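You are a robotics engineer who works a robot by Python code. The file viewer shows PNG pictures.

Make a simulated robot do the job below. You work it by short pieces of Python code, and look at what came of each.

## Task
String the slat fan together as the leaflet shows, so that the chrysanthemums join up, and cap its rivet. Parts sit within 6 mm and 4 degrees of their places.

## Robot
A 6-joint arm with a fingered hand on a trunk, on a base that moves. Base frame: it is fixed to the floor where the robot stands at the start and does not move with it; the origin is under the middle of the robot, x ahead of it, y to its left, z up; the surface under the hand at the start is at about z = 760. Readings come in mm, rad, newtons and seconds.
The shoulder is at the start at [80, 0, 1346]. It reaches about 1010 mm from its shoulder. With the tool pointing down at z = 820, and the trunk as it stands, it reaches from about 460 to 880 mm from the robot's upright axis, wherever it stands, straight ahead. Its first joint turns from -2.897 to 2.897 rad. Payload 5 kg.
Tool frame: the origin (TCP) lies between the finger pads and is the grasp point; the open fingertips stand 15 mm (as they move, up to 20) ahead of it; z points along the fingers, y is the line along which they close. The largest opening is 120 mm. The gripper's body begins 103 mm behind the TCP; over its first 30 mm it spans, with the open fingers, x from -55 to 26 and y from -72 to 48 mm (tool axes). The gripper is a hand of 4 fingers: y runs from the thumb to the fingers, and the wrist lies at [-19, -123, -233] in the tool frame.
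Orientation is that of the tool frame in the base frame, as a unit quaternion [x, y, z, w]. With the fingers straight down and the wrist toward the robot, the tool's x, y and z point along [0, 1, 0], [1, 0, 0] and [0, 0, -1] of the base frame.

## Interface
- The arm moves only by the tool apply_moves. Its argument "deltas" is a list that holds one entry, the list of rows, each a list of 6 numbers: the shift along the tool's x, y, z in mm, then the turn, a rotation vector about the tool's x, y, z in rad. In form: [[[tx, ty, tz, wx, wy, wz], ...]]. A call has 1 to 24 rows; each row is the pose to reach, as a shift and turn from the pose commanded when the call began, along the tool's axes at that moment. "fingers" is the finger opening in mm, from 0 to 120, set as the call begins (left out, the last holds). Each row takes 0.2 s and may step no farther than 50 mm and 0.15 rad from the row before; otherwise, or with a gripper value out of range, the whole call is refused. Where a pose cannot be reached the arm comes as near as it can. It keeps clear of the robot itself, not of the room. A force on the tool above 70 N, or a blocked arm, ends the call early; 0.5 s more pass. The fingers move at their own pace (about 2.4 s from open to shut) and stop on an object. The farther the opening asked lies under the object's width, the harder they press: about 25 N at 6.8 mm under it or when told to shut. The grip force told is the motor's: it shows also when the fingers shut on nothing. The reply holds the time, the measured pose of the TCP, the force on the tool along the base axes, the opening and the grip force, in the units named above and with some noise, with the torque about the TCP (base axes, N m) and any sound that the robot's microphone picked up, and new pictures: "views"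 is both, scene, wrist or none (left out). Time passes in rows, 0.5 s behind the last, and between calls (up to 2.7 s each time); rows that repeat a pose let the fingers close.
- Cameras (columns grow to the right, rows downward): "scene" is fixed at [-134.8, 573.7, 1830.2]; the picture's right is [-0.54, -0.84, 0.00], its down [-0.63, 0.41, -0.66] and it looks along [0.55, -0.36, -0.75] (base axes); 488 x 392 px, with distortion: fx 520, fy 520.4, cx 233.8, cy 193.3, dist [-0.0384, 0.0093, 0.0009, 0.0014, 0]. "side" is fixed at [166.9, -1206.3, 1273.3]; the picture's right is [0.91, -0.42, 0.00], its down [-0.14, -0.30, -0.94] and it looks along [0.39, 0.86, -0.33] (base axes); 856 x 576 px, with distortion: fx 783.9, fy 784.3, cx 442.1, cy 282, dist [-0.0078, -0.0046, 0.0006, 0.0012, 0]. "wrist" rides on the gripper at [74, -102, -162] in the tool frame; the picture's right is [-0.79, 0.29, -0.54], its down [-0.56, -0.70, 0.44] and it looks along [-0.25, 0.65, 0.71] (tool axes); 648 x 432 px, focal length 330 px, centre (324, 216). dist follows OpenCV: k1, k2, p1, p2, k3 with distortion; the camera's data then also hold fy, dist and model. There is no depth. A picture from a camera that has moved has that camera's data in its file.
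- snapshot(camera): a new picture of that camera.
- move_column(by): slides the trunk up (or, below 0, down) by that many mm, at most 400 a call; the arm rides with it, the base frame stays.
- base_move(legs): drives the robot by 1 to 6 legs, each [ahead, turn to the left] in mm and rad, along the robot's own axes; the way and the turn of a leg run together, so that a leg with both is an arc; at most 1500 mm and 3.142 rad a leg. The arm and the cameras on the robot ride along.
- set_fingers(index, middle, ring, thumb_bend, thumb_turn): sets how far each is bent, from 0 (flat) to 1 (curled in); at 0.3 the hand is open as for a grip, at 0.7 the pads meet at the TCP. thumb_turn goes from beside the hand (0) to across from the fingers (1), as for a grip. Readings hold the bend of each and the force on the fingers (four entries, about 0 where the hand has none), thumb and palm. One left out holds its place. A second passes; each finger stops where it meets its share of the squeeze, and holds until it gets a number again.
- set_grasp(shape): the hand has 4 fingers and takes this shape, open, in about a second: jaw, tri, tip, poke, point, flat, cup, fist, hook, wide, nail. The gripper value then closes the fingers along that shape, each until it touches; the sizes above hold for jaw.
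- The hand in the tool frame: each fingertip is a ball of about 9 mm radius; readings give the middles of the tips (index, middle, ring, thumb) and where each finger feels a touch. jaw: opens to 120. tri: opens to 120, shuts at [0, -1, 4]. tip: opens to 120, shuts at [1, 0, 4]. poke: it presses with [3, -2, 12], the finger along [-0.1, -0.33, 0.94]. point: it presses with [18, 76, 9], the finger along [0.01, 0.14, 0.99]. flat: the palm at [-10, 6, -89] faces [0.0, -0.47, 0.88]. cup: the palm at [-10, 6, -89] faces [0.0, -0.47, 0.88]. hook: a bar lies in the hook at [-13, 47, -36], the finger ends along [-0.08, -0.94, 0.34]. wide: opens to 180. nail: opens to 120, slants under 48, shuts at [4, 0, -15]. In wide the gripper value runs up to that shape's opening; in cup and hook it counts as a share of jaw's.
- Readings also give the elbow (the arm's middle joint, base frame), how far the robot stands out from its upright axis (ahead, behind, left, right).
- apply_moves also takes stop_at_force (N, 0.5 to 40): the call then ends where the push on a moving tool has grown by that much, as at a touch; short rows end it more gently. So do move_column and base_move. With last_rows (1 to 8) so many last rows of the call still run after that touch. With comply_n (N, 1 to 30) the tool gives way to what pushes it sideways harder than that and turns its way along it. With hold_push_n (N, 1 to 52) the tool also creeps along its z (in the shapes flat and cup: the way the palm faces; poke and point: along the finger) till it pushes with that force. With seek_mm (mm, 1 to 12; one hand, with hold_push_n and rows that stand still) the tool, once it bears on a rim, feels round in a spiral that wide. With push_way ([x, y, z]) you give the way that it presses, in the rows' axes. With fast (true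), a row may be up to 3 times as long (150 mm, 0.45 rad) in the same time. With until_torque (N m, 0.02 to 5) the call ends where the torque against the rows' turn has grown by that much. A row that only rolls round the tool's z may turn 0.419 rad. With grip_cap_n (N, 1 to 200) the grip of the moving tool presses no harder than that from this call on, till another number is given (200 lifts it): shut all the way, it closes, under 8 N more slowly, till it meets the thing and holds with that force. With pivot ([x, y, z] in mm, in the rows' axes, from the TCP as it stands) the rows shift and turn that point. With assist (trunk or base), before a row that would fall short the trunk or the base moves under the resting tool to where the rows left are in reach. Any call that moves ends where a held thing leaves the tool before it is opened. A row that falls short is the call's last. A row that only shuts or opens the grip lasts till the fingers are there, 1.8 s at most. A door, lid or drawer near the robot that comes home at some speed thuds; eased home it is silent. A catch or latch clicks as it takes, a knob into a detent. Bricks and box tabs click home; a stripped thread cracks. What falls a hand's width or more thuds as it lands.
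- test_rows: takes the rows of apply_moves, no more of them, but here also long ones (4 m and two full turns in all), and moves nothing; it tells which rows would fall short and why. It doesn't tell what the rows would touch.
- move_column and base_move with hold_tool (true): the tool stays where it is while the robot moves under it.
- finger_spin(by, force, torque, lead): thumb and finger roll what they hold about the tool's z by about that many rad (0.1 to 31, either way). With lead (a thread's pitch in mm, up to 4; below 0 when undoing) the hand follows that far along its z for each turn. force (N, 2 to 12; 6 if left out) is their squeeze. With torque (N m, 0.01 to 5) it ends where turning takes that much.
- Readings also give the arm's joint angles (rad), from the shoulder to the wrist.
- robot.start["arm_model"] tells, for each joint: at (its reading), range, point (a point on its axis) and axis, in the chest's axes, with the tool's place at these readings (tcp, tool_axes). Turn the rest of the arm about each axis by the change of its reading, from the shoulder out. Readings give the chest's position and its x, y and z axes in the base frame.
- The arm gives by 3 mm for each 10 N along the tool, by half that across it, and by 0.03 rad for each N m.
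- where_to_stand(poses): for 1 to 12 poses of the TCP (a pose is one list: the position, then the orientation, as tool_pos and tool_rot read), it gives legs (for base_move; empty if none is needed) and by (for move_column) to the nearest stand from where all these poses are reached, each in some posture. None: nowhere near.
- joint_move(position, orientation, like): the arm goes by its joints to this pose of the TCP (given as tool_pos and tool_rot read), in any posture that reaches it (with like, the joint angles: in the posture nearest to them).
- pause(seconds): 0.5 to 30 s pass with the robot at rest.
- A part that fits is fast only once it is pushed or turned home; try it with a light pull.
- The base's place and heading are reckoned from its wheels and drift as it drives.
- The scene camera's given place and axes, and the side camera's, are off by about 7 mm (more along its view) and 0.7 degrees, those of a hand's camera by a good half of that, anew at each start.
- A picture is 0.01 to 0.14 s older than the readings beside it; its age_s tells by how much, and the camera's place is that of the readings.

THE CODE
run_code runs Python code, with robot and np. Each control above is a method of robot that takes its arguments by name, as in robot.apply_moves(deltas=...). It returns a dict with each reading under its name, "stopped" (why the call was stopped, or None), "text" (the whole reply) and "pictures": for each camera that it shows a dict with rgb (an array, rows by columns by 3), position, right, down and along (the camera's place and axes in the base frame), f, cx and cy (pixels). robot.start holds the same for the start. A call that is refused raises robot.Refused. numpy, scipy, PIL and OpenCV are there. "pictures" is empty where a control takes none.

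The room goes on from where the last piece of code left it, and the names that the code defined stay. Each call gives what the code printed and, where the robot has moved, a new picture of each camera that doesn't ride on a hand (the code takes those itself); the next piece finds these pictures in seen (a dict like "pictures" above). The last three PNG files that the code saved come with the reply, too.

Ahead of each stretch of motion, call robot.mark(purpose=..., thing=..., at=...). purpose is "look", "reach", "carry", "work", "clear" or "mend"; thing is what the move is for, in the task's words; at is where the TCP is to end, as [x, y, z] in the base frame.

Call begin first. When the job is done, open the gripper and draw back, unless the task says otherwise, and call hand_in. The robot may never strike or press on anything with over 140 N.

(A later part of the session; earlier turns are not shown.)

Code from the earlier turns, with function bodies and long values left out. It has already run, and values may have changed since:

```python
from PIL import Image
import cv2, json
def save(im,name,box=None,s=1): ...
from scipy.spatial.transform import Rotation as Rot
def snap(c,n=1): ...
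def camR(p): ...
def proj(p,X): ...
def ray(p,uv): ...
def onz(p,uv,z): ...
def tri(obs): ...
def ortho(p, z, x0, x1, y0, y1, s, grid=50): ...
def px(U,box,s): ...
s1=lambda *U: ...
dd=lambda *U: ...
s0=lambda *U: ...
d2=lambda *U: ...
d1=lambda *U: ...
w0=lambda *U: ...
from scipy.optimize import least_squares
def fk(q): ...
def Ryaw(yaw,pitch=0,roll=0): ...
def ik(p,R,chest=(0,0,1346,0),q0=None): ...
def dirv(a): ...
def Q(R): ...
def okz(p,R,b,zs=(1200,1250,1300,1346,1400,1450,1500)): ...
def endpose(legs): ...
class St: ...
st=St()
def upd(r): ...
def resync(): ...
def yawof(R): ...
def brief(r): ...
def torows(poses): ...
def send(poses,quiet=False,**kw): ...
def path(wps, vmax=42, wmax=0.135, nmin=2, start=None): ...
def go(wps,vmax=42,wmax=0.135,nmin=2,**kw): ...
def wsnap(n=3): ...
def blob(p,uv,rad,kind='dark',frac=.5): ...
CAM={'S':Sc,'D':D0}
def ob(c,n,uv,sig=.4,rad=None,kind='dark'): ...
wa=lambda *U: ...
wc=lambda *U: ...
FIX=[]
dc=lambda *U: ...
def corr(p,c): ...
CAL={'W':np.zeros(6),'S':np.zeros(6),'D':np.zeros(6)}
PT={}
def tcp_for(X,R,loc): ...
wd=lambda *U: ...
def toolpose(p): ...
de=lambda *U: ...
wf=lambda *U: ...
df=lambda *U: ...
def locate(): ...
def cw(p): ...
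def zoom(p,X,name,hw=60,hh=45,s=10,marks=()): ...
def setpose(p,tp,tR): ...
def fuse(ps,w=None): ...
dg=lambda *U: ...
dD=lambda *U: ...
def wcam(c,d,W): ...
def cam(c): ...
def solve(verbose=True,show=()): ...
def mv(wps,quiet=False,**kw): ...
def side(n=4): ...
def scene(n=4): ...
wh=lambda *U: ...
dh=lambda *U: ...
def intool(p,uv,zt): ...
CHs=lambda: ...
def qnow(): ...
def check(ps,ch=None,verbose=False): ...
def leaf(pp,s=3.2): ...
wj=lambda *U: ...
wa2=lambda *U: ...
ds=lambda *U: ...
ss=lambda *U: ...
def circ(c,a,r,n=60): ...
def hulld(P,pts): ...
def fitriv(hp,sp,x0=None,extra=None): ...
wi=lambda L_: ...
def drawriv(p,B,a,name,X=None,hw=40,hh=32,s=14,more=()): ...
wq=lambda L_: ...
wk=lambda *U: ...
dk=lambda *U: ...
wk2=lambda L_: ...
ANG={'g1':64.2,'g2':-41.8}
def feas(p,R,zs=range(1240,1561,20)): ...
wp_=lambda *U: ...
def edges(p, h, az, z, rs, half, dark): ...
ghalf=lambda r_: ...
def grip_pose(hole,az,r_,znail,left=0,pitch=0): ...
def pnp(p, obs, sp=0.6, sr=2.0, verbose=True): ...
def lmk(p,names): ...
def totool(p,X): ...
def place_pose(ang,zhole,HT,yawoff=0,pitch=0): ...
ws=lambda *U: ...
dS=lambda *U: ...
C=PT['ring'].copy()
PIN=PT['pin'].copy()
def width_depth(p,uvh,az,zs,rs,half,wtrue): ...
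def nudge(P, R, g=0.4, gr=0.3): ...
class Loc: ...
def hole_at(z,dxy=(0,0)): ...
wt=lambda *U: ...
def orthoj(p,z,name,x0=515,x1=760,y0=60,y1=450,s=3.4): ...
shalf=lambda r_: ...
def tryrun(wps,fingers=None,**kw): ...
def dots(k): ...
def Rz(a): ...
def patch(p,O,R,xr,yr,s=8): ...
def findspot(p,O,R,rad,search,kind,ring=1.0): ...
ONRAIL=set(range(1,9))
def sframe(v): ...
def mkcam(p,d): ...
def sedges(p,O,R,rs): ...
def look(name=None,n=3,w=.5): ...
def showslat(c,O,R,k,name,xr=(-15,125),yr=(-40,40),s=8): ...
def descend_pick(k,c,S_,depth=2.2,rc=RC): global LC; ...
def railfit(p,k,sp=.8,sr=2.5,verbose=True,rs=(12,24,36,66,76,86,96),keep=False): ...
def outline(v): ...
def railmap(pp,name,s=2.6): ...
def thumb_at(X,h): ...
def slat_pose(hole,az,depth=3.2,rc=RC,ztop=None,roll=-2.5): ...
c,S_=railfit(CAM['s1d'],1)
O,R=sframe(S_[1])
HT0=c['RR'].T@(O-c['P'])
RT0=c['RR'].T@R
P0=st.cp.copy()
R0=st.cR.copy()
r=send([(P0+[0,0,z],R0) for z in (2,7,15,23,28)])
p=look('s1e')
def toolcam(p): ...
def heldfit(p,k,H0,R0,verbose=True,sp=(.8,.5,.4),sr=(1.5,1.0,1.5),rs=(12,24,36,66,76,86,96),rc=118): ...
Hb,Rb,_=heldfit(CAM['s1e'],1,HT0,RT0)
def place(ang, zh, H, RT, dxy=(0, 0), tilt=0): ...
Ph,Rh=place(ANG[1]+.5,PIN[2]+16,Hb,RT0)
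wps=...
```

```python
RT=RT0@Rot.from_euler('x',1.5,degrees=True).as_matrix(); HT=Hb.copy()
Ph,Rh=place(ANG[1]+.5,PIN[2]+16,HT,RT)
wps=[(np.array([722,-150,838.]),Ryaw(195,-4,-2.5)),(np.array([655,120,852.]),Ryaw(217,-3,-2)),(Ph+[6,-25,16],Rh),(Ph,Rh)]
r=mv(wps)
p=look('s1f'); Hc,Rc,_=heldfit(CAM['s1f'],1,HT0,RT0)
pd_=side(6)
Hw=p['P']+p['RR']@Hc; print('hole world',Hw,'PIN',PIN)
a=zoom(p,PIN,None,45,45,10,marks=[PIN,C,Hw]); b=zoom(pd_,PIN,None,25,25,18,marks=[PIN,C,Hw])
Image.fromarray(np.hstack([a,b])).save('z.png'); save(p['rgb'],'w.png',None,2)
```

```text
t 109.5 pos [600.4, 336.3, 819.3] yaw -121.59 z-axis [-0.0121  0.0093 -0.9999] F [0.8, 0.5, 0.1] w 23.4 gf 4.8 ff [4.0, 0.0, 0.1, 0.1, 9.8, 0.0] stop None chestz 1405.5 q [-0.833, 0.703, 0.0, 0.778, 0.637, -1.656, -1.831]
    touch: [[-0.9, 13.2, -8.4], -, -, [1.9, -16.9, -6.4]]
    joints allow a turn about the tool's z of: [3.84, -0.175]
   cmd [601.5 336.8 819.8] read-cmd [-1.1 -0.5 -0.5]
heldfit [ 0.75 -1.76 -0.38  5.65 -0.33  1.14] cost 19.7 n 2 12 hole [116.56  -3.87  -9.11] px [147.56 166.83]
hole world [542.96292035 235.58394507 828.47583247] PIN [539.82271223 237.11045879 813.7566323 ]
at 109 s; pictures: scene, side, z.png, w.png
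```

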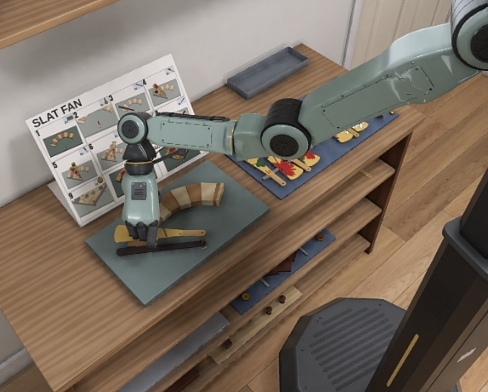

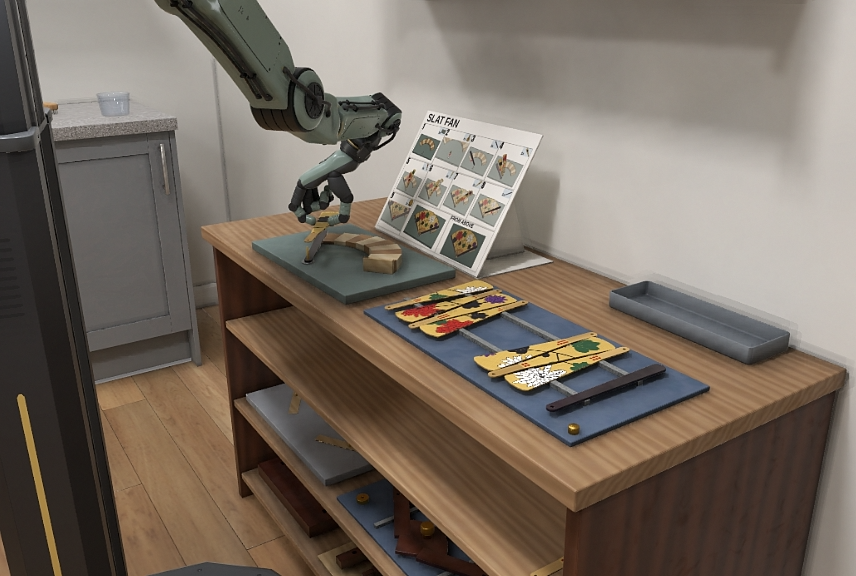

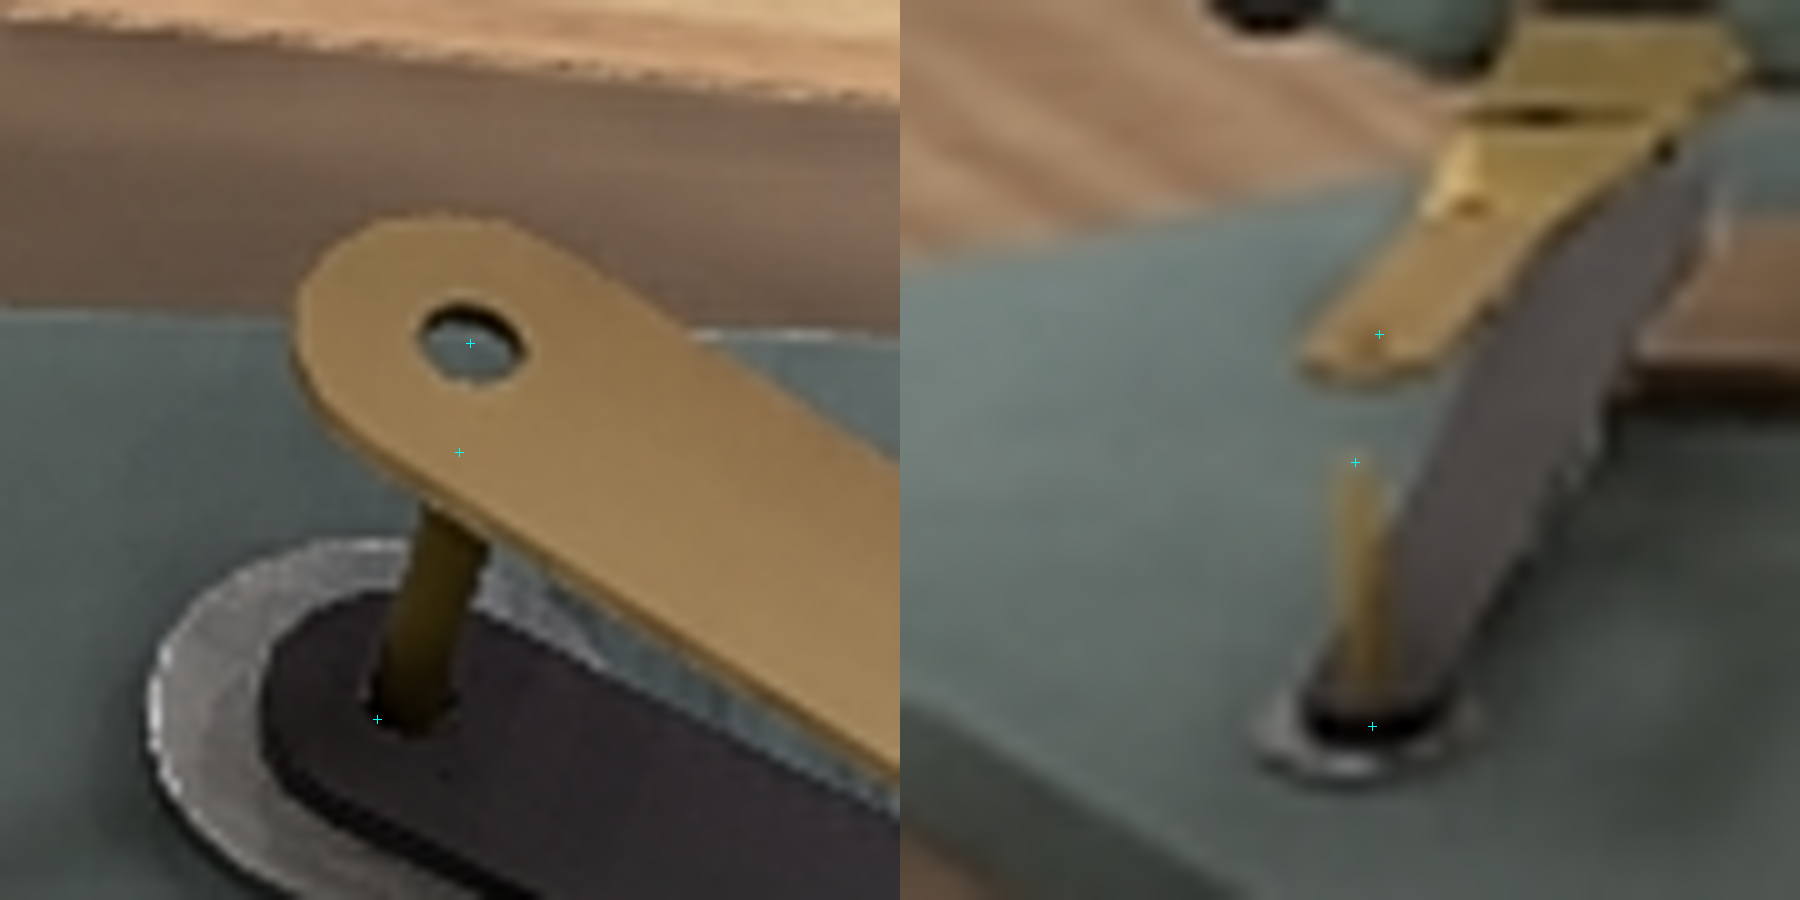

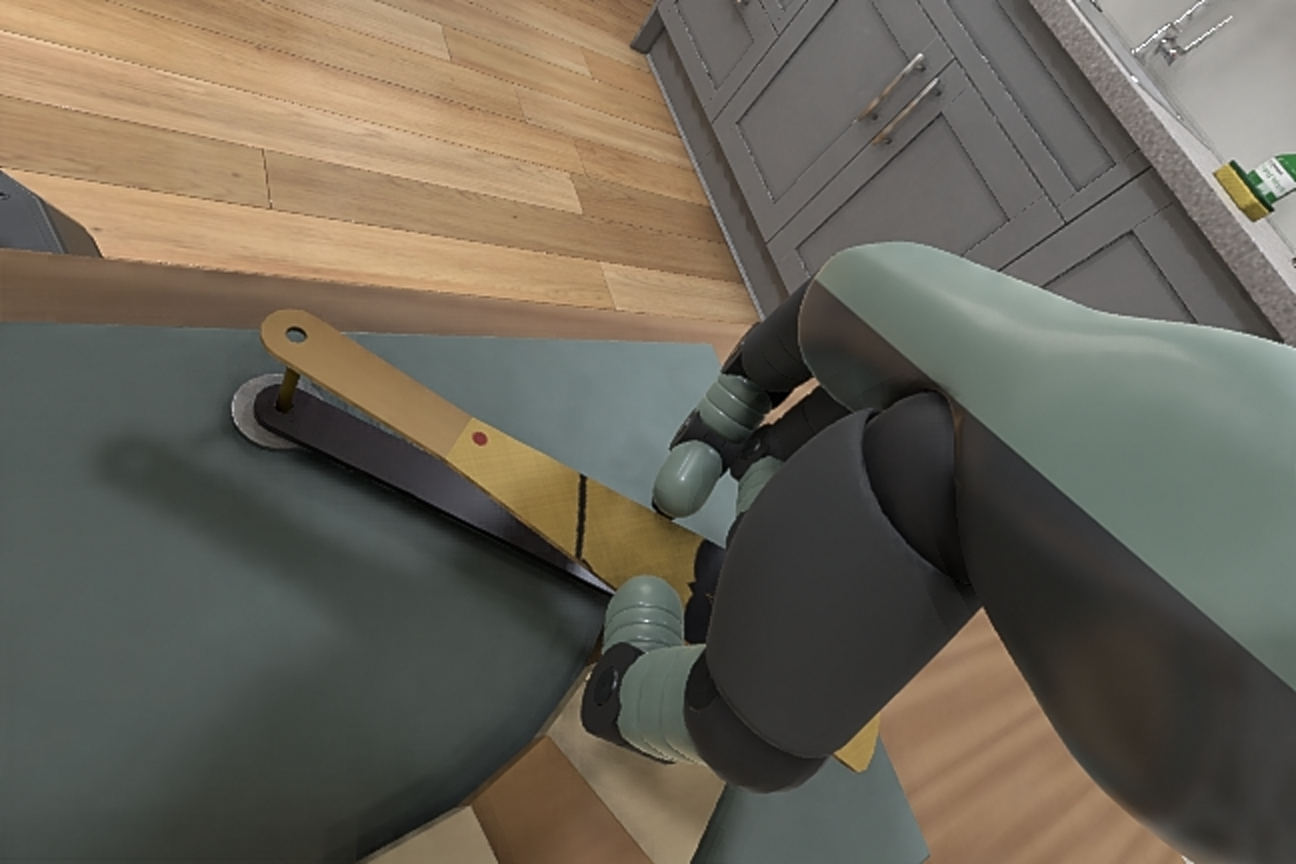

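```python
print([k for k in CAM.keys()]); print({k:np.round(v,1).tolist() for k,v in PT.items() if not k.startswith('s')})
def rect(c,O,h=20,s=20):
    im,X,Y,ok=patch(c,O,np.eye(3),(-h,h),(-h,h),s); im=np.clip(im,0,255).astype(np.uint8).copy()
    for r_ in (8,13): cv2.circle(im,(h*s,h*s),r_*s,(0,255,255),1)
    cv2.drawMarker(im,(h*s,h*s),(0,255,255),cv2.MARKER_CROSS,9,1)
    return im[::-1]
ks=[k for k in CAM if np.linalg.norm(CAM[k]['position']-C)<260]
print(ks)
ims=[rect(corr(CAM[k],CAL['W']),C,20,10) for k in ks[-8:]]
while len(ims)%4: ims.append(ims[0]*0)
Image.fromarray(np.vstack([np.hstack(ims[i:i+4]) for i in range(0,len(ims),4)])).save('z.png')
```

```text
['S', 'D', 'a', 'b', 'c', 'd', 'e', 'f', 'g', 'h', 'i', 'j', 'k', 'l', 'm', 'n', 'o', 'p', 'q', 'r', 's', 't', 'u', 'k1', 's1b', 's1c', 's1d', 's1e', 's1f']
{'bFL': [708.5, 479.7, 779.2], 'bFR': [787.1, 77.3, 779.2], 'bNL': [469.5, 431.6, 779.2], 'cap': [662.9, -512.4, 776.8], 'd1': [677.5, -231.0, 778.4], 'g1': [658.8, -432.7, 780.1], 'g2': [662.1, -461.9, 780.1], 'h1': [625.3, -241.9, 778.3], 'h2': [806.3, -66.0, 778.3], 'h3': [826.3, -160.6, 778.4], 'h4': [641.0, -338.0, 778.4], 'h5': [599.7, -49.1, 778.4], 'h6': [856.3, -353.0, 778.4], 'h7': [843.1, -257.3, 778.5], 'h8': [610.0, -146.6, 778.4], 'lBL': [767.4, 472.1, 763.9], 'lBR': [822.4, 53.4, 764.8], 'lTR': [971.7, 74.3, 1025.5], 'matFL': [820.6, 23.2, 766.7], 'matFR': [903.4, -489.8, 766.7], 'matNL': [565.7, -18.0, 766.6], 'matNR': [647.0, -530.4, 766.6], 'rbase': [702.5, -497.5, 770.8], 'ring': [539.8, 237.1, 783.3], 'rtip': [702.5, -497.5, 801.0], 'J': [696.3, -510.1, 775.9], 'T': [685.1, -536.5, 767.6], 'd6a': [803.8, -358.1, 778.4], 'd6b': [804.8, -364.5, 778.4], 'd6c': [792.9, -359.9, 778.4], 'd6d': [793.9, -366.2, 778.4], 'J2': [705.0, -488.9,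 774.5], 'T2': [687.0, -512.9, 770.0], 'Hk': [538.0, 239.4, 808.2], 'pin': [539.8, 237.1, 813.8], 'Hs': [539.2, 239.6, 828.8]}
['k', 'l', 'm', 'n', 'o', 's', 't', 's1f']
at 109 s; pictures: z.png
```

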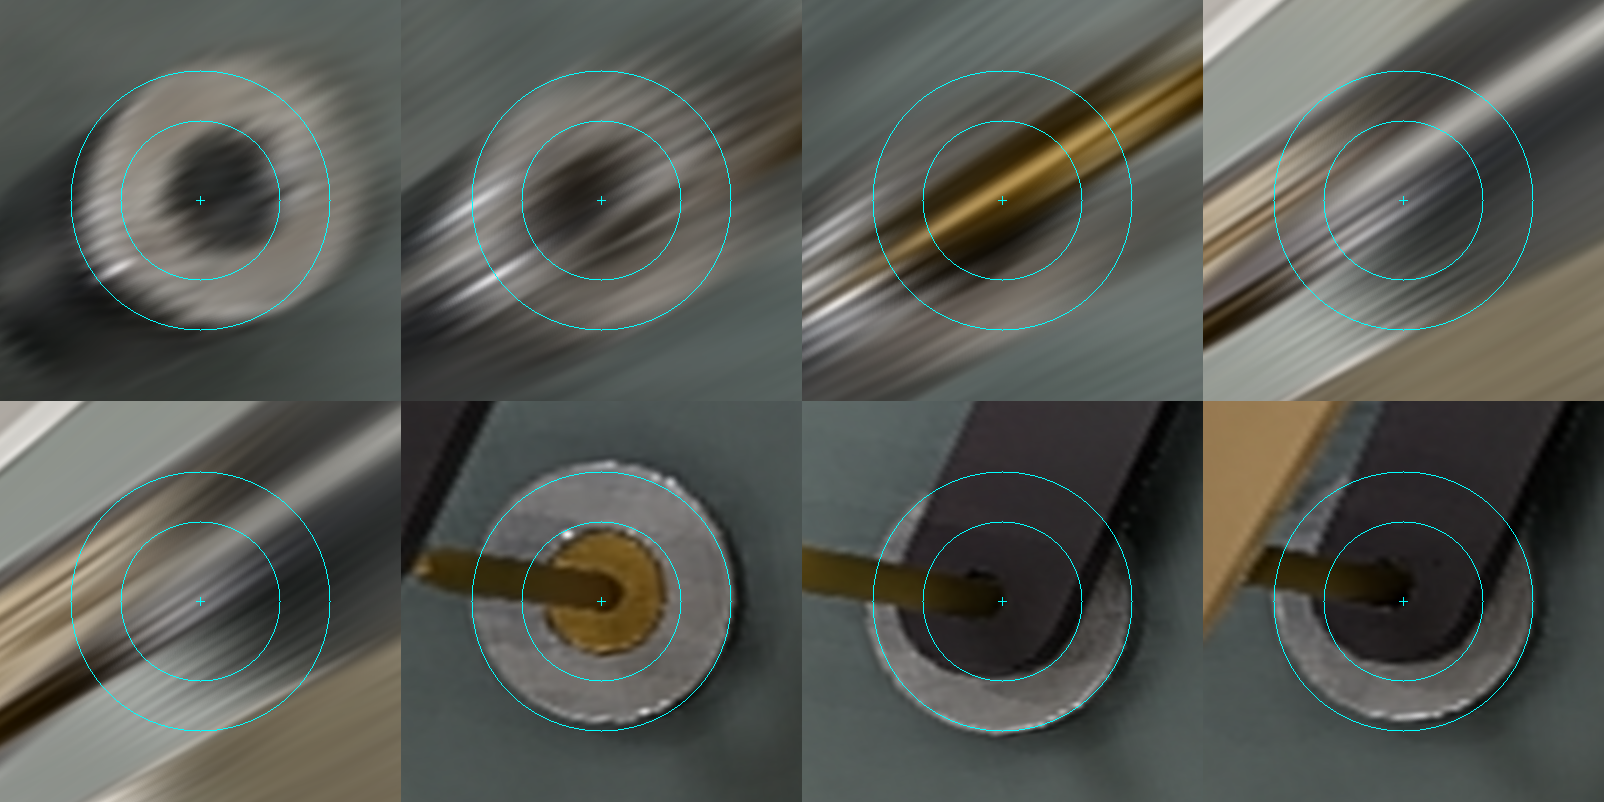

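```python
from scipy.ndimage import map_coordinates, gaussian_filter1d
def samp(c,X):
    uv=proj(c,X); return np.stack([map_coordinates(c['rgb'][...,i].astype(float),[uv[...,1],uv[...,0]],order=3,mode='nearest') for i in range(3)],-1)
def ringobs(c,angs,w=2.5):
    out=[]; rr=np.arange(13-w,13+w,.05)
    X=C+np.array([[r_*dirv(a) for r_ in rr] for a in angs]); v=samp(c,X)
    for a,vv in zip(angs,v):
        f=np.minimum(vv[:,0],np.percentile(vv[:25,0],60)*1.1); g=-gaussian_filter1d(f,5,order=1); i=np.argmax(g)
        if 3<i<len(g)-4 and g[i]>1.0 and abs(vv[max(i-20,0),0]-vv[max(i-20,0),2])<22: out.append(proj(c,C+rr[i]*dirv(a)))
    return out
def circfit(P_):
    s=least_squares(lambda x:np.hypot(P_[:,0]-x[0],P_[:,1]-x[1])-x[2],[0,0,13],loss='soft_l1',f_scale=.15); return s.x.round(2),s.fun.std().round(2)
for k,an in (('s',np.arange(0,360,10)),('s',np.arange(185,345,8)),('t',np.arange(185,345,8)),('s1f',np.arange(185,345,8))):
    cc=corr(CAM[k],CAL['W']); o=ringobs(cc,an); P_=np.array([onz(cc,u,C[2])-C for u in o]); print(k,len(o),circfit(P_))
cc=corr(CAM['s'],CAL['W'])
Image.fromarray(np.hstack([zoom(cc,C+[0,0,15],None,40,40,11,marks=[PIN,C]),zoom(corr(CAM['t'],CAL['W']),C+[0,0,15],None,40,40,11,marks=[PIN,C])])).save('z.png')
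ps_=scene(6); Image.fromarray(zoom(ps_,PIN,None,25,25,18,marks=[PIN,C,Hw])).save('z2.png')
```

```text
s 34 (array([ 0.18,  0.87, 13.04]), np.float64(0.11))
s 20 (array([ 0.19,  0.88, 13.06]), np.float64(0.09))
t 20 (array([-0.35,  0.05, 13.29]), np.float64(0.08))
s1f 20 (array([ 0.16,  1.31, 13.21]), np.float64(0.12))
at 109 s; pictures: z.png, z2.png
```

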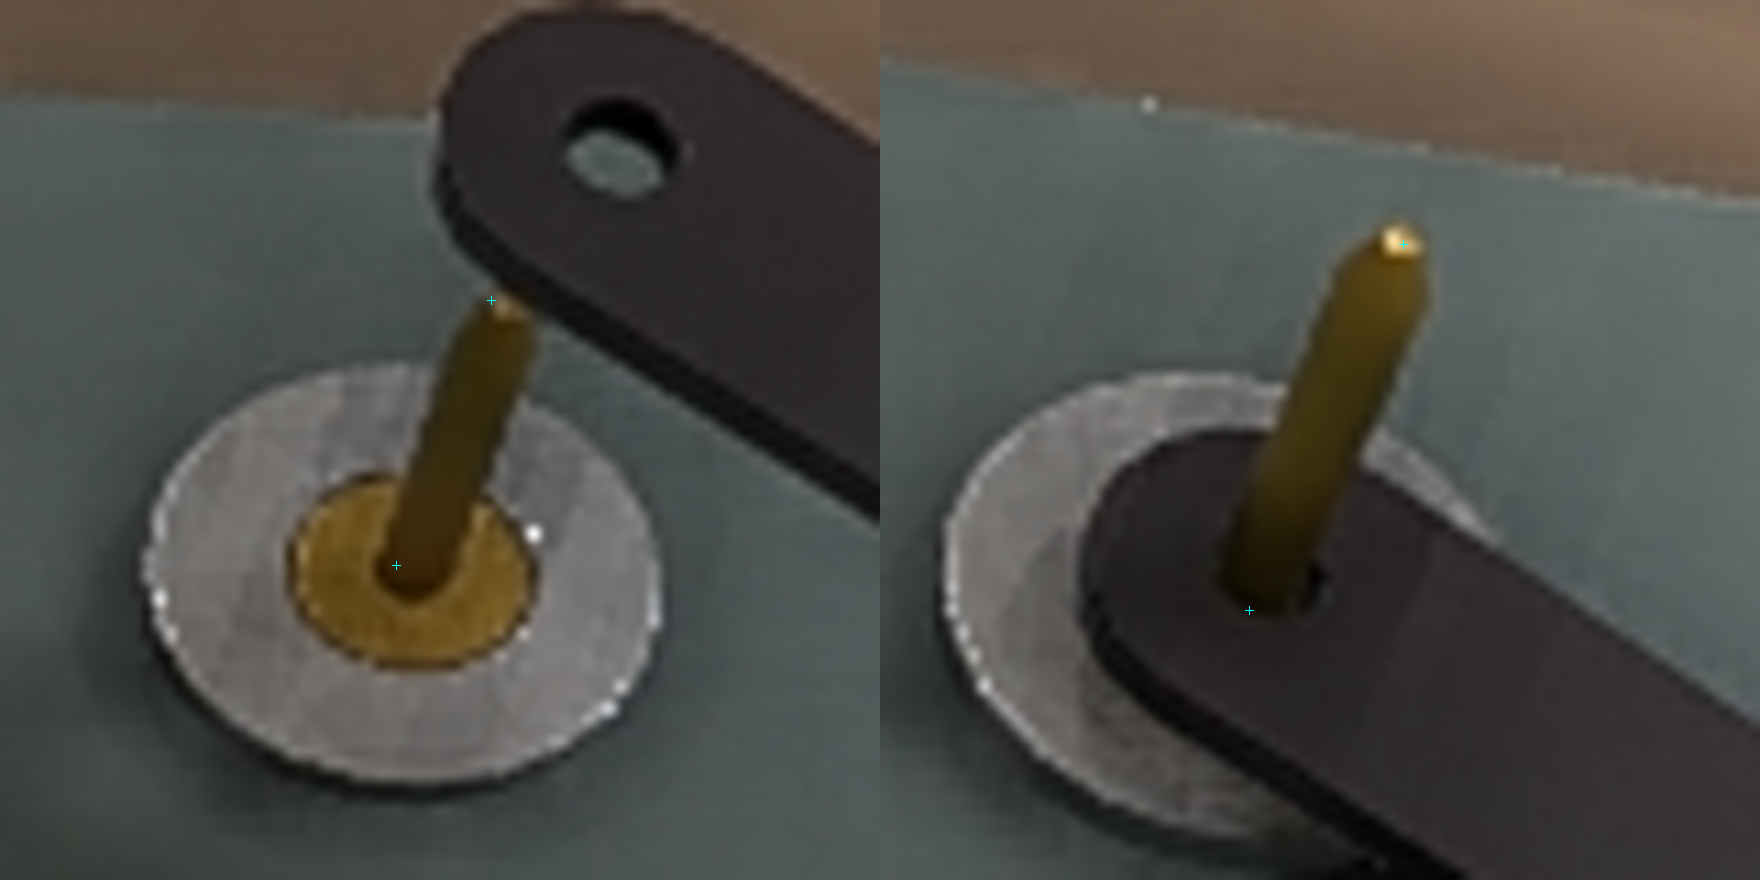

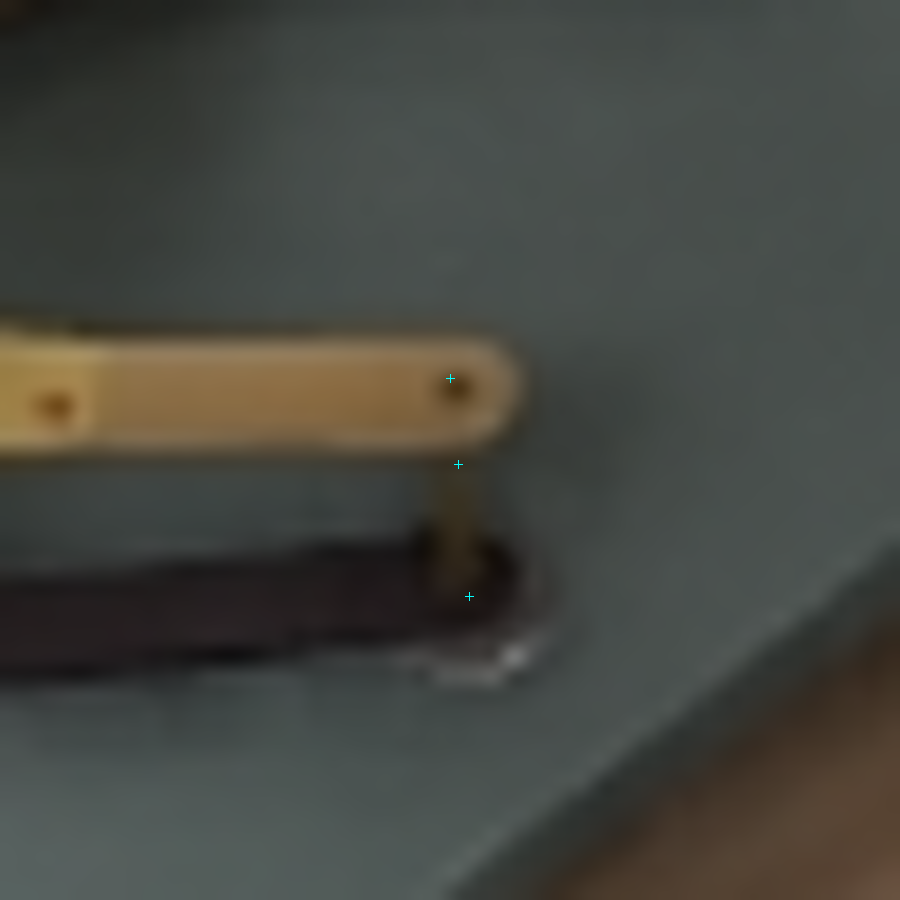

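```python
def stemfit(c,O,R,th=2.0,rmax=14,show=None,hw=9):
    # image offset of the stem's tip in a fixed camera, by matching a drawn stem to red-minus-blue
    u0=np.round(proj(c,O)).astype(int); x0,y0=u0-hw; n=2*hw+1; S=12
    im=c['rgb'][y0:y0+n,x0:x0+n].astype(float); v=im[...,0]-im[...,2]
    aa=np.radians(np.arange(90,271,10)); pl=np.array([[47,8,0]]+[[8*np.cos(a),8*np.sin(a),0] for a in aa]+[[47,-8,0]],float)
    ho=np.array([[2.35*np.cos(a),2.35*np.sin(a),0] for a in np.radians(np.arange(0,360,15))])
    def poly(P_):
        m=np.zeros((n*S,n*S),np.uint8); q=((proj(c,O+P_@R.T)-[x0,y0]+.5)*S-.5)*16; cv2.fillPoly(m,[q.round().astype(np.int32)],255,cv2.LINE_AA,4); return m/255.
    top=poly(pl); sd_=np.clip(poly(pl-[0,0,th])+poly(pl-[0,0,th/2]),0,1)*(1-top); h=poly(ho); top=top*(1-h)
    near=poly(np.array([[rmax,13,0]]+[[13*np.cos(a),13*np.sin(a),0] for a in aa]+[[rmax,-13,0]],float))
    near=cv2.dilate(near,np.ones((S*2,S*2))); W_=cv2.resize(near,(n,n),interpolation=cv2.INTER_AREA)>.5
    def mdl(x):
        M=np.float32([[1,0,x[0]*S],[0,1,x[1]*S]]); A=[cv2.resize(cv2.GaussianBlur(cv2.warpAffine(m.astype(np.float32),M,(n*S,n*S),borderMode=cv2.BORDER_REPLICATE),(0,0),abs(x[2])*S+.5),(n,n),interpolation=cv2.INTER_AREA) for m in (top,sd_)]
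        return x[3]*(A[0]+.6*A[1])+x[4]
    s=least_squares(lambda x:(mdl(x)-v)[W_],[0,0,.7,80,0],diff_step=None,x_scale=[1,1,1,50,20],loss='soft_l1',f_scale=5,jac=lambda x:np.stack([(mdl(x+d)-mdl(x-d))[W_]/(2*d.sum()) for d in np.diag([.1,.1,.05,1,1])],1))
    if show is not None: show.append(np.hstack([cv2.resize(np.clip(a*2+40,0,255).astype(np.uint8),None,fx=16,fy=16,interpolation=cv2.INTER_NEAREST) for a in (v*W_,mdl(s.x)*W_)]))
    return proj(c,O)+s.x[:2],s.x.round(2),s.fun.std().round(1)
def jointfit(p,k,H0,R0,extra=(),angs=np.arange(185,345,8),verbose=True,rc=118,tip=None,hole=True,sp=(1.,1.,.6),sr=(3,1.2,2),rs=(12,24,36,66,76,86,96),isguard=False):
    G0=H0+R0@np.array([rc,0,0]); x=np.zeros(12); ct=toolcam(p)
    def fr(x):
        R=R0@cv2.Rodrigues(np.radians(x[3:6]))[0]; return G0+R0@x[:3]-R@np.array([rc,0,0]),R
    def hit(c,uv,O,R):
        v=ray(c,uv); return R.T@(c['position']+((O-c['position'])@R[:,2])/(v@R[:,2])*v-O)
    for it in range(4):
        O,R=fr(x); obs=[]
        if hole is True:
            f=holespot(ct,O,R,6 if it==0 else 1.5)
            if f is not None: obs.append((np.zeros(3),f,.2))
        elif hole is not False: obs.append((np.zeros(3),np.array(hole,float),.25))
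        for d in ([] if isguard else dots(k)):
            if it>0:
                f=findspot(ct,O+R@d,R,2.0,2.2,'red',1.0)
                if f: obs.append((d,f[0],.15))
        E=sedges(ct,O,R,rs) if it>1 and not isguard else []
        ro=ringobs(mkcam(p,x[6:]),angs,3 if it==0 else 1.5)
        def f(x):
            O,R=fr(x); cc=mkcam(p,x[6:]); res=[x[:3]/sp,x[3:6]/sr,x[6:9]/.9,x[9:]/2.5]
            for d,uv,s in obs: res.append((proj(ct,O+R@d)-uv)/s)
            for r_,sg,uv in E: q=hit(ct,uv,O,R); res.append([(q[1]-sg*shalf(q[0]))/.5])
            for uv in ro: res.append([(np.linalg.norm(onz(cc,uv,C[2])-C)-13.1)/.3])
            if tip is not None: res.append((proj(cc,PIN)-tip)/.3)
            for c_,uv,s in extra: res.append((proj(c_,cc['P']+cc['RR']@O)-uv)/s)
            return np.concatenate(res)
        s=least_squares(f,x,loss='soft_l1',f_scale=2); x=s.x
    O,R=fr(x); cc=mkcam(p,x[6:]); Hw=cc['P']+cc['RR']@O; Rw_=cc['RR']@R
    if verbose:
        print('joint',x.round(2),'cost %.1f'%s.cost,'n',len(obs),len(E),len(ro)); print('  hole in tool',O.round(2),'hole-PIN',(Hw-PIN).round(2),'az %.2f pitch(tip up) %.2f roll(left up) %.2f'%(yawof(Rw_),np.degrees(Rw_[2,0]),np.degrees(Rw_[2,1])),'P-cmd',(cc['P']-st.cp).round(2),'extra res',[(proj(c_,Hw)-uv).round(2).tolist() for c_,uv,_ in extra])
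    return cc,O,R
def holespot(c,O,R,search):
    # the hole's top rim, found by its lack of the slat's tan colour
    s=8; rad=2.35; h=rad+2; n=int(h*s); m=int(search*s); e=(n+m)/s
    im,X,Y,ok=patch(c,O,R,(-e,e),(-e,e),s)
    g=np.arange(-n,n+1)/s; rr=np.hypot(*np.meshgrid(g,g)); T=np.clip((rr-rad)/.7+.5,0,1).astype(np.float32); M=(rr<=h).astype(np.float32)
    v=np.maximum(im[...,0],np.percentile(im[...,0][len(X)//2-2*n//2:len(X)//2+n,len(X)//2-n:len(X)//2+n],70)*.62).astype(np.float32)
    q=np.nan_to_num(cv2.matchTemplate(v,T,cv2.TM_CCOEFF_NORMED,mask=M),nan=-1,posinf=-1,neginf=-1); i,j=np.unravel_index(np.argmax(q),q.shape)
    if i in(0,q.shape[0]-1) or j in (0,q.shape[1]-1) or q[i,j]<.7: return None
    di=.5*(q[i-1,j]-q[i+1,j])/(q[i-1,j]-2*q[i,j]+q[i+1,j]); dj=.5*(q[i,j-1]-q[i,j+1])/(q[i,j-1]-2*q[i,j]+q[i,j+1])
    return proj(c,O+(j+dj-m)/s*R[:,0]+(i+di-m)/s*R[:,1])
cc,H1,R1=jointfit(CAM['s1f'],1,HT0,RT0)
Hw=cc['P']+cc['RR']@H1; sh=[]
eD=stemfit(pd_,Hw,cc['RR']@R1,show=sh); eS=stemfit(ps_,Hw,cc['RR']@R1,show=sh); print(eD,eS)
Image.fromarray(np.vstack(sh)).save('z2.png')
for ex in ([(pd_,eD[0],.2)],[(ps_,eS[0],.2)],[(pd_,eD[0],.2),(ps_,eS[0],.2)]):
    cc,H1,R1=jointfit(CAM['s1f'],1,HT0,RT0,extra=ex)
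Hw=cc['P']+cc['RR']@H1
Image.fromarray(np.hstack([zoom(cc,PIN,None,45,45,10,marks=[PIN,C+[0,0,4.3],Hw]),zoom(pd_,PIN,None,25,25,18,marks=[PIN,C,Hw])])).save('z.png')
```

```text
joint [ 0.74 -1.77 -0.32  5.95 -0.4   1.09 -0.13 -1.13 -0.06 -0.27 -0.08  0.35] cost 9.0 n 2 12 20
  hole in tool [116.57  -3.77  -9.02] hole-PIN [ 2.96 -2.63 14.59] az 58.61 pitch(tip up) 0.36 roll(left up) 4.30 P-cmd [-0.81 -1.03 -0.26] extra res []
(array([307.67789162, 239.91449447]), array([-0.53,  0.64,  1.22, 83.69, -8.98]), np.float64(4.6)) (array([201.76297042, 232.16063263]), array([-0.22,  0.74,  1.17, 78.18, -2.1 ]), np.float64(2.1))
joint [ 0.7  -1.86 -0.26  6.21 -0.57  0.95 -0.65 -1.15 -0.86  0.21 -0.72 -0.04] cost 10.3 n 2 12 20
  hole in tool [116.61  -3.57  -8.73] hole-PIN [ 2.19 -2.56 13.42] az 58.44 pitch(tip up) 0.57 roll(left up) 4.53 P-cmd [-1.33 -1.05 -1.05] extra res [[0.18, -0.02]]
joint [ 0.71 -1.84 -0.27  6.11 -0.61  0.94 -0.54 -1.1  -0.86 -0.57 -0.15  0.09] cost 11.8 n 2 12 20
  hole in tool [116.61  -3.52  -8.64] hole-PIN [ 2.28 -2.48 13.44] az 58.44 pitch(tip up) 0.55 roll(left up) 4.44 P-cmd [-1.22 -1.   -1.05] extra res [[0.34, -0.24]]
joint [ 0.7  -1.82 -0.26  5.92 -0.64  0.93 -0.62 -1.1  -0.93 -0.61 -0.52  0.02] cost 11.7 n 2 12 20
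  hole in tool [116.61  -3.48  -8.6 ] hole-PIN [ 2.15 -2.46 13.31] az 58.43 pitch(tip up) 0.58 roll(left up) 4.24 P-cmd [-1.3  -1.   -1.13] extra res [[0.15, 0.02], [0.36, -0.17]]
at 109 s; pictures: z2.png, z.png
```

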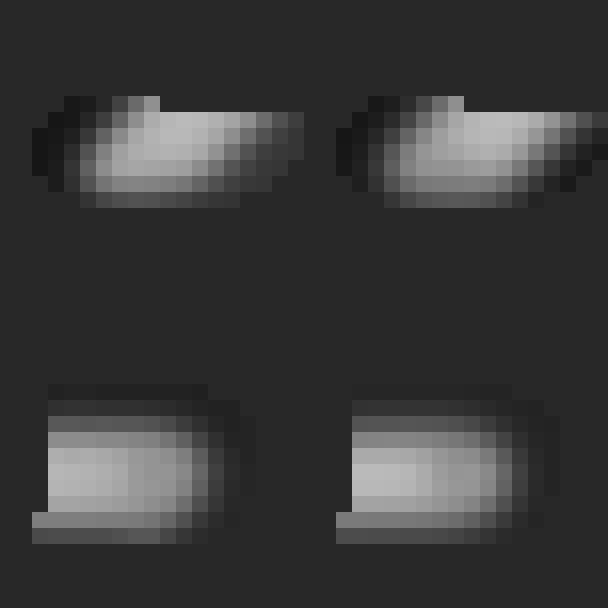

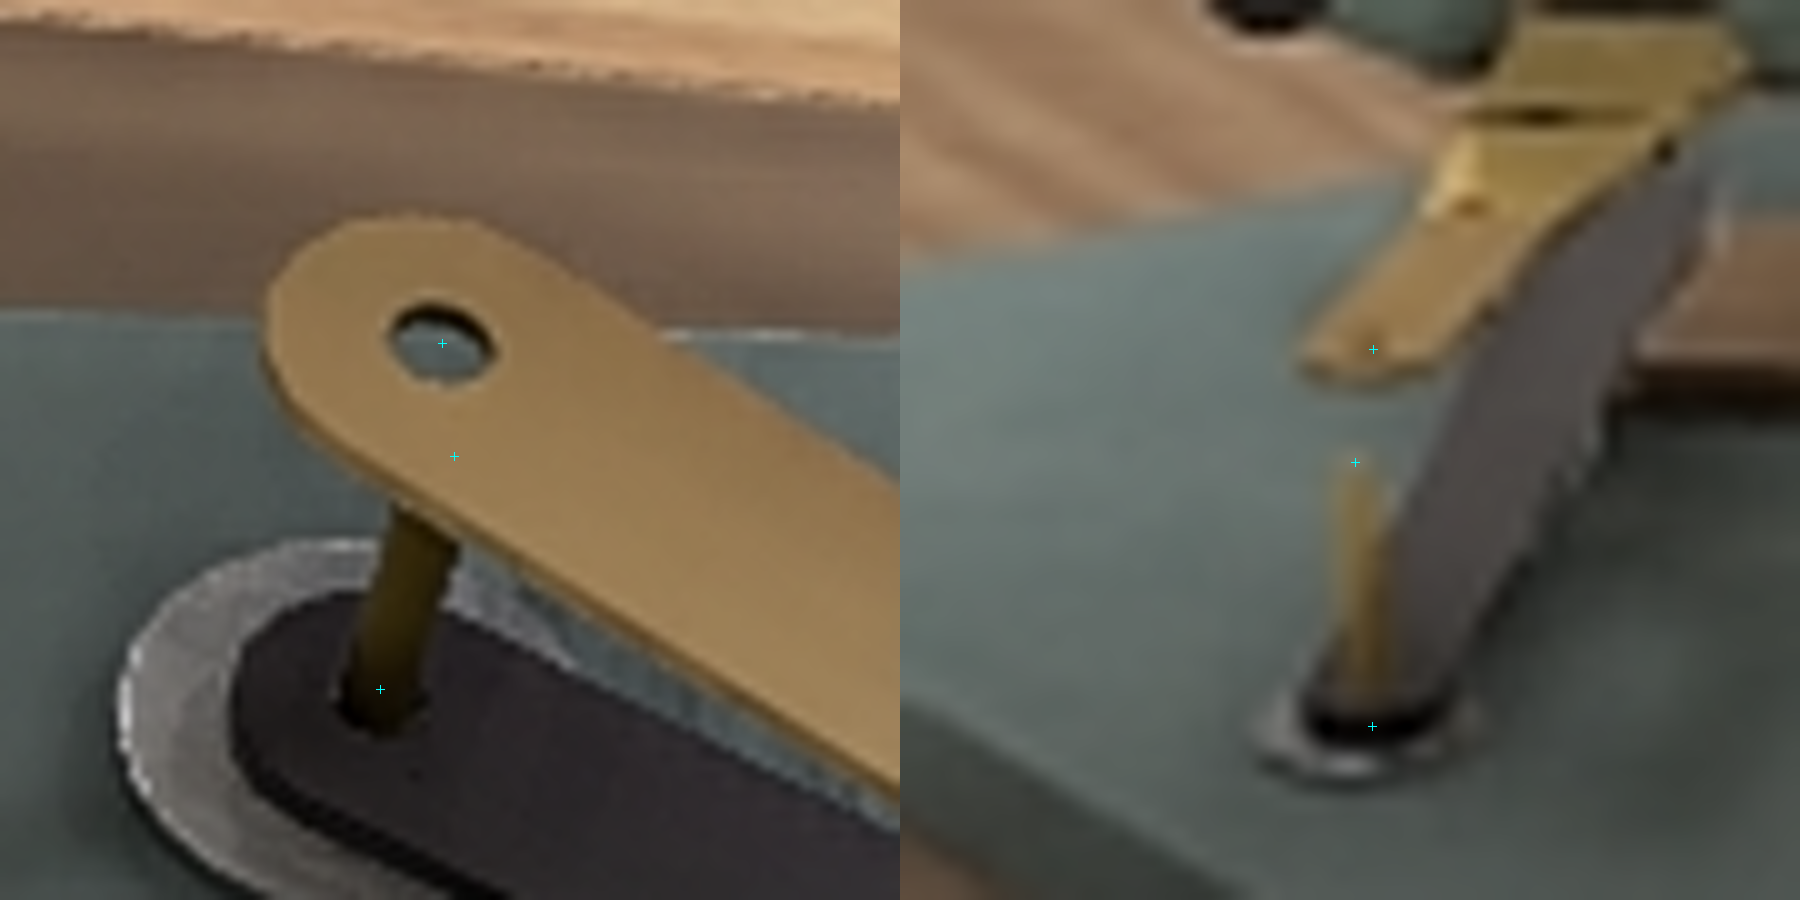

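```python
def aimpose(cc,H,RT,ang,tipup=0.3,roll=None):
    Rw_=cc['RR']@RT; ro=np.degrees(np.arcsin(Rw_[2,1])) if roll is None else roll
    Rn=Rz(ang)@Rot.from_euler('y',-tipup,degrees=True).as_matrix()@Rot.from_euler('x',ro,degrees=True).as_matrix()
    return Rn@RT.T
HT=H1.copy(); RT=R1.copy()
nudge(cc['P'],cc['RR'],.7,.5); LC=Loc(cc['P'],cc['RR']); Rd=aimpose(cc,HT,RT,ANG[1]+.5,0.3,3.5)
r=send([hole_at(PIN[2]+z) for z in (10,6,3,1,-0.3,-0.6)])
p=look('s1g'); pd_=side(6); ps_=scene(6)
Image.fromarray(np.hstack([zoom(p,PIN,None,30,30,15),zoom(pd_,PIN,None,25,25,18,marks=[PIN,C])])).save('z.png')
```

```text
t 110.8 pos [601.9, 336.1, 806.1] yaw -122.87 z-axis [-0.0037  0.0026 -1.    ] F [0.5, -0.5, 0.4] w 23.4 gf 4.8 ff [4.0, 0.0, 0.0, 0.1, 10.6, 0.0] stop None chestz 1405.6 q [-0.836, 0.709, 0.0, 0.73, 0.632, -1.604, -1.838]
    touch: [[-0.8, 13.9, -8.8], -, -, [0.7, -16.9, -7.6]]
    joints allow a turn about the tool's z of: [3.665, -0.175]
at 111 s; pictures: scene, side, z.png
```

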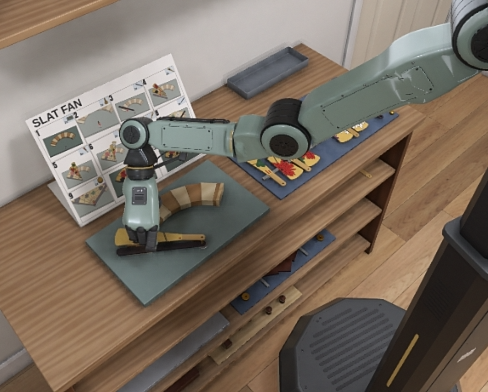

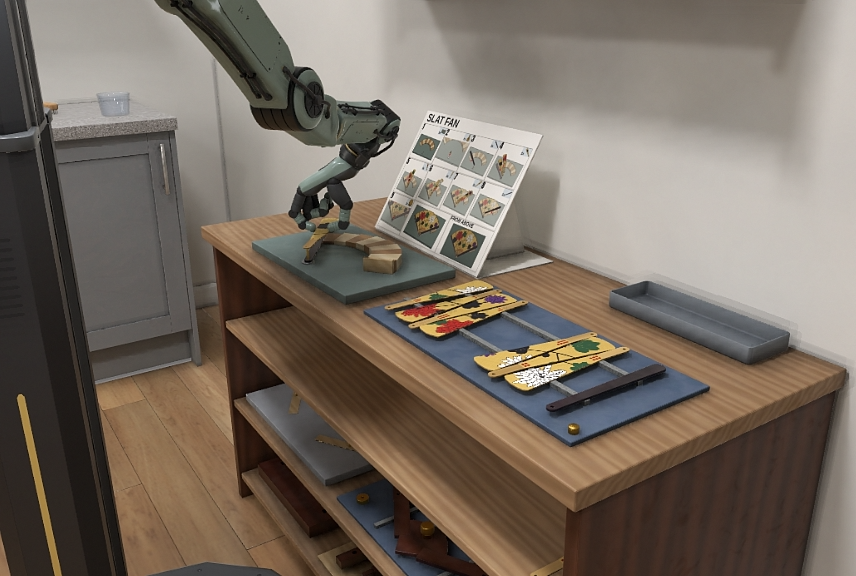

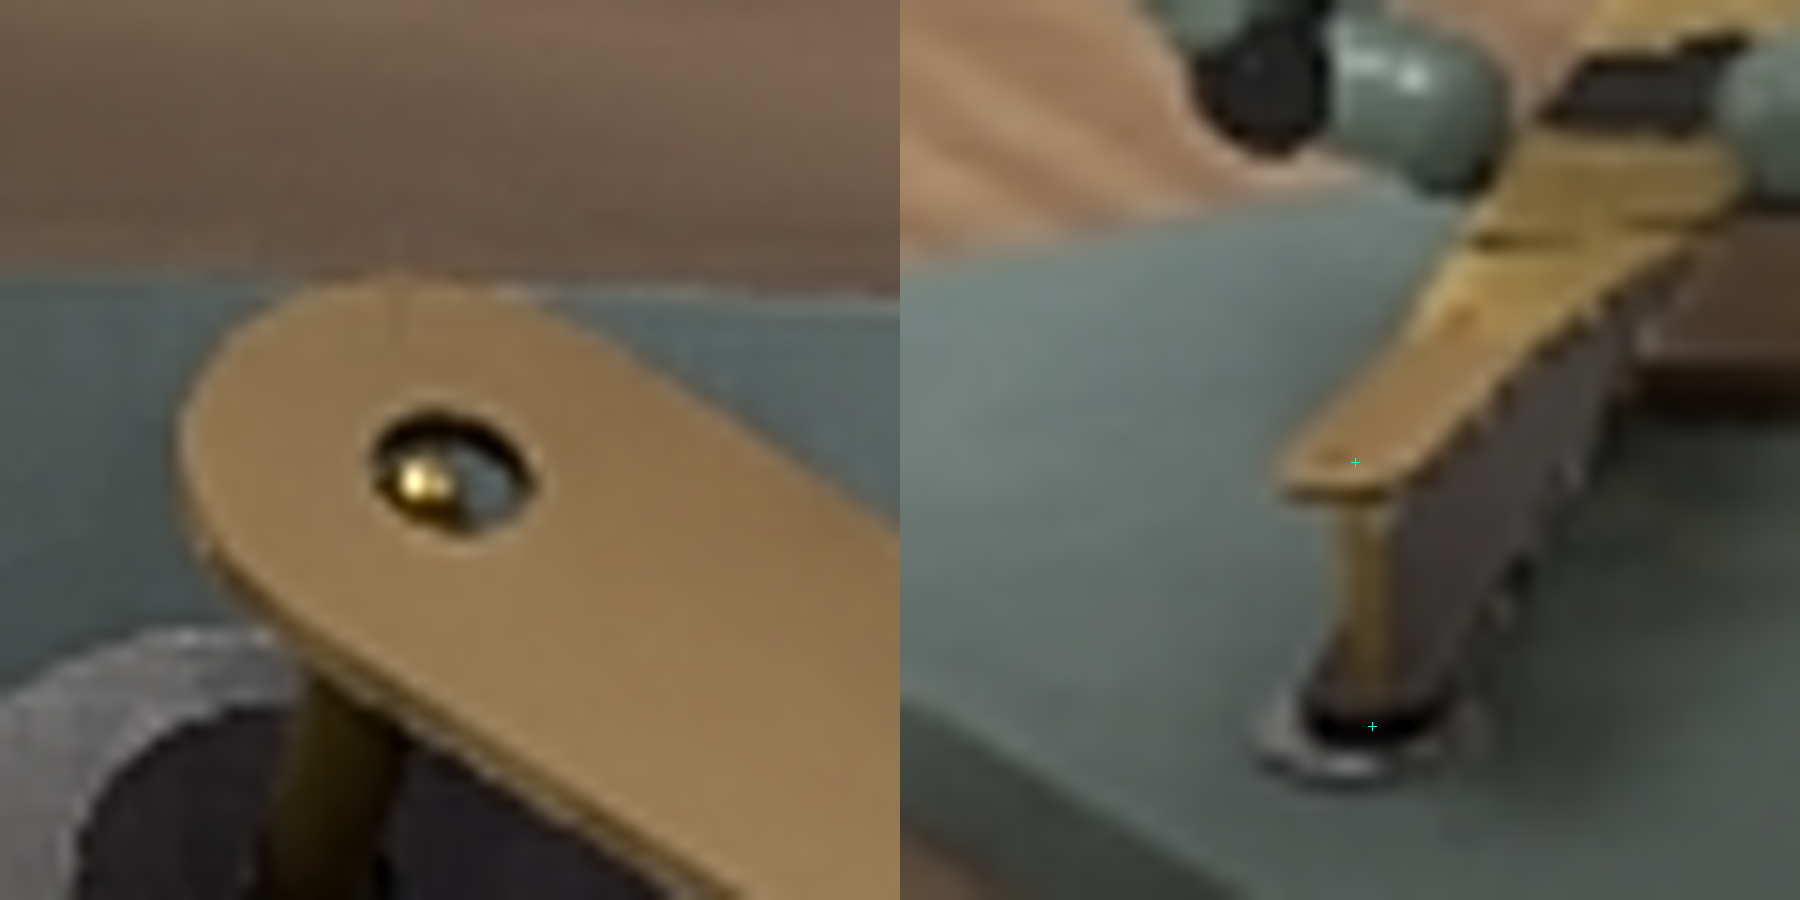

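```python
def tipspot(c,rad=5):
    u=np.round(proj(c,PIN)).astype(int); im=c['rgb'][u[1]-rad:u[1]+rad+1,u[0]-rad:u[0]+rad+1].astype(float); v=im[...,1]
    if v.max()<185: print('no tip',v.max()); return None
    w=np.clip(v-(v.max()+130)/2,0,None); yy,xx=np.mgrid[-rad:rad+1,-rad:rad+1]; return u+np.array([(w*xx).sum(),(w*yy).sum()])/w.sum()
def measure(name,k,H0,R0,pics=None,useD=True,useS=True,tip=False,**kw):
    global pd_,ps_
    if pics is None: look(name); pd_=side(6); ps_=scene(6); FIX[name]=(pd_,ps_)
    else: pd_,ps_=pics
    p=CAM[name]; t=tipspot(corr(p,CAL['W'])) if tip is True else (None if tip is False else np.array(tip,float))
    cc,H1,R1=jointfit(p,k,H0,R0,tip=t,**kw); Hw=cc['P']+cc['RR']@H1; sh=[]; ex=[]
    for use,c_,nm in ((useD,pd_,'side'),(useS,ps_,'scene')):
        e=stemfit(c_,Hw,cc['RR']@R1,show=sh); print('  ',nm,e[1],e[2])
        if use and e[2]<8 and e[1][3]>55 and abs(e[1][:2]).max()<2: ex.append((c_,e[0],.2))
    if ex: cc,H1,R1=jointfit(p,k,H0,R0,tip=t,extra=ex,**kw); Hw=cc['P']+cc['RR']@H1
    Image.fromarray(np.hstack([zoom(cc,PIN-[0,0,6],None,40,40,8,marks=[PIN,Hw]),zoom(pd_,PIN,None,20,20,16,marks=[PIN,C,Hw]),zoom(ps_,PIN,None,20,20,16,marks=[PIN,C,Hw])])).save('z.png')
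    return cc,H1,R1
FIX={'s1g':(pd_,ps_)}
cc,H1,R1=measure('s1g',1,HT,RT,pics=FIX['s1g'],tip=True)
```

```text
joint [ 0.01 -0.18  0.06  1.22  0.64  0.11 -0.27  0.92  1.21 -2.06  0.09 -0.6 ] cost 6.9 n 2 12 19
  hole in tool [116.6   -3.99  -9.95] hole-PIN [1.4  0.68 2.7 ] az 57.33 pitch(tip up) -0.26 roll(left up) 4.83 P-cmd [0.79 0.53 1.77] extra res []
   side [ -1.36   2.1    1.31  84.25 -10.9 ] 4.6
   scene [ 0.12  1.27  1.3  80.78 -3.6 ] 3.1
joint [-0.06 -0.27  0.13  1.68  0.29 -0.1  -1.09  0.95 -0.14 -1.95 -0.78 -1.14] cost 11.4 n 2 12 19
  hole in tool [116.68  -3.59  -9.34] hole-PIN [0.14 0.9  0.69] az 57.06 pitch(tip up) 0.10 roll(left up) 5.26 P-cmd [-0.03  0.56  0.42] extra res [[0.11, -0.39]]
at 111 s; pictures: z.png
```

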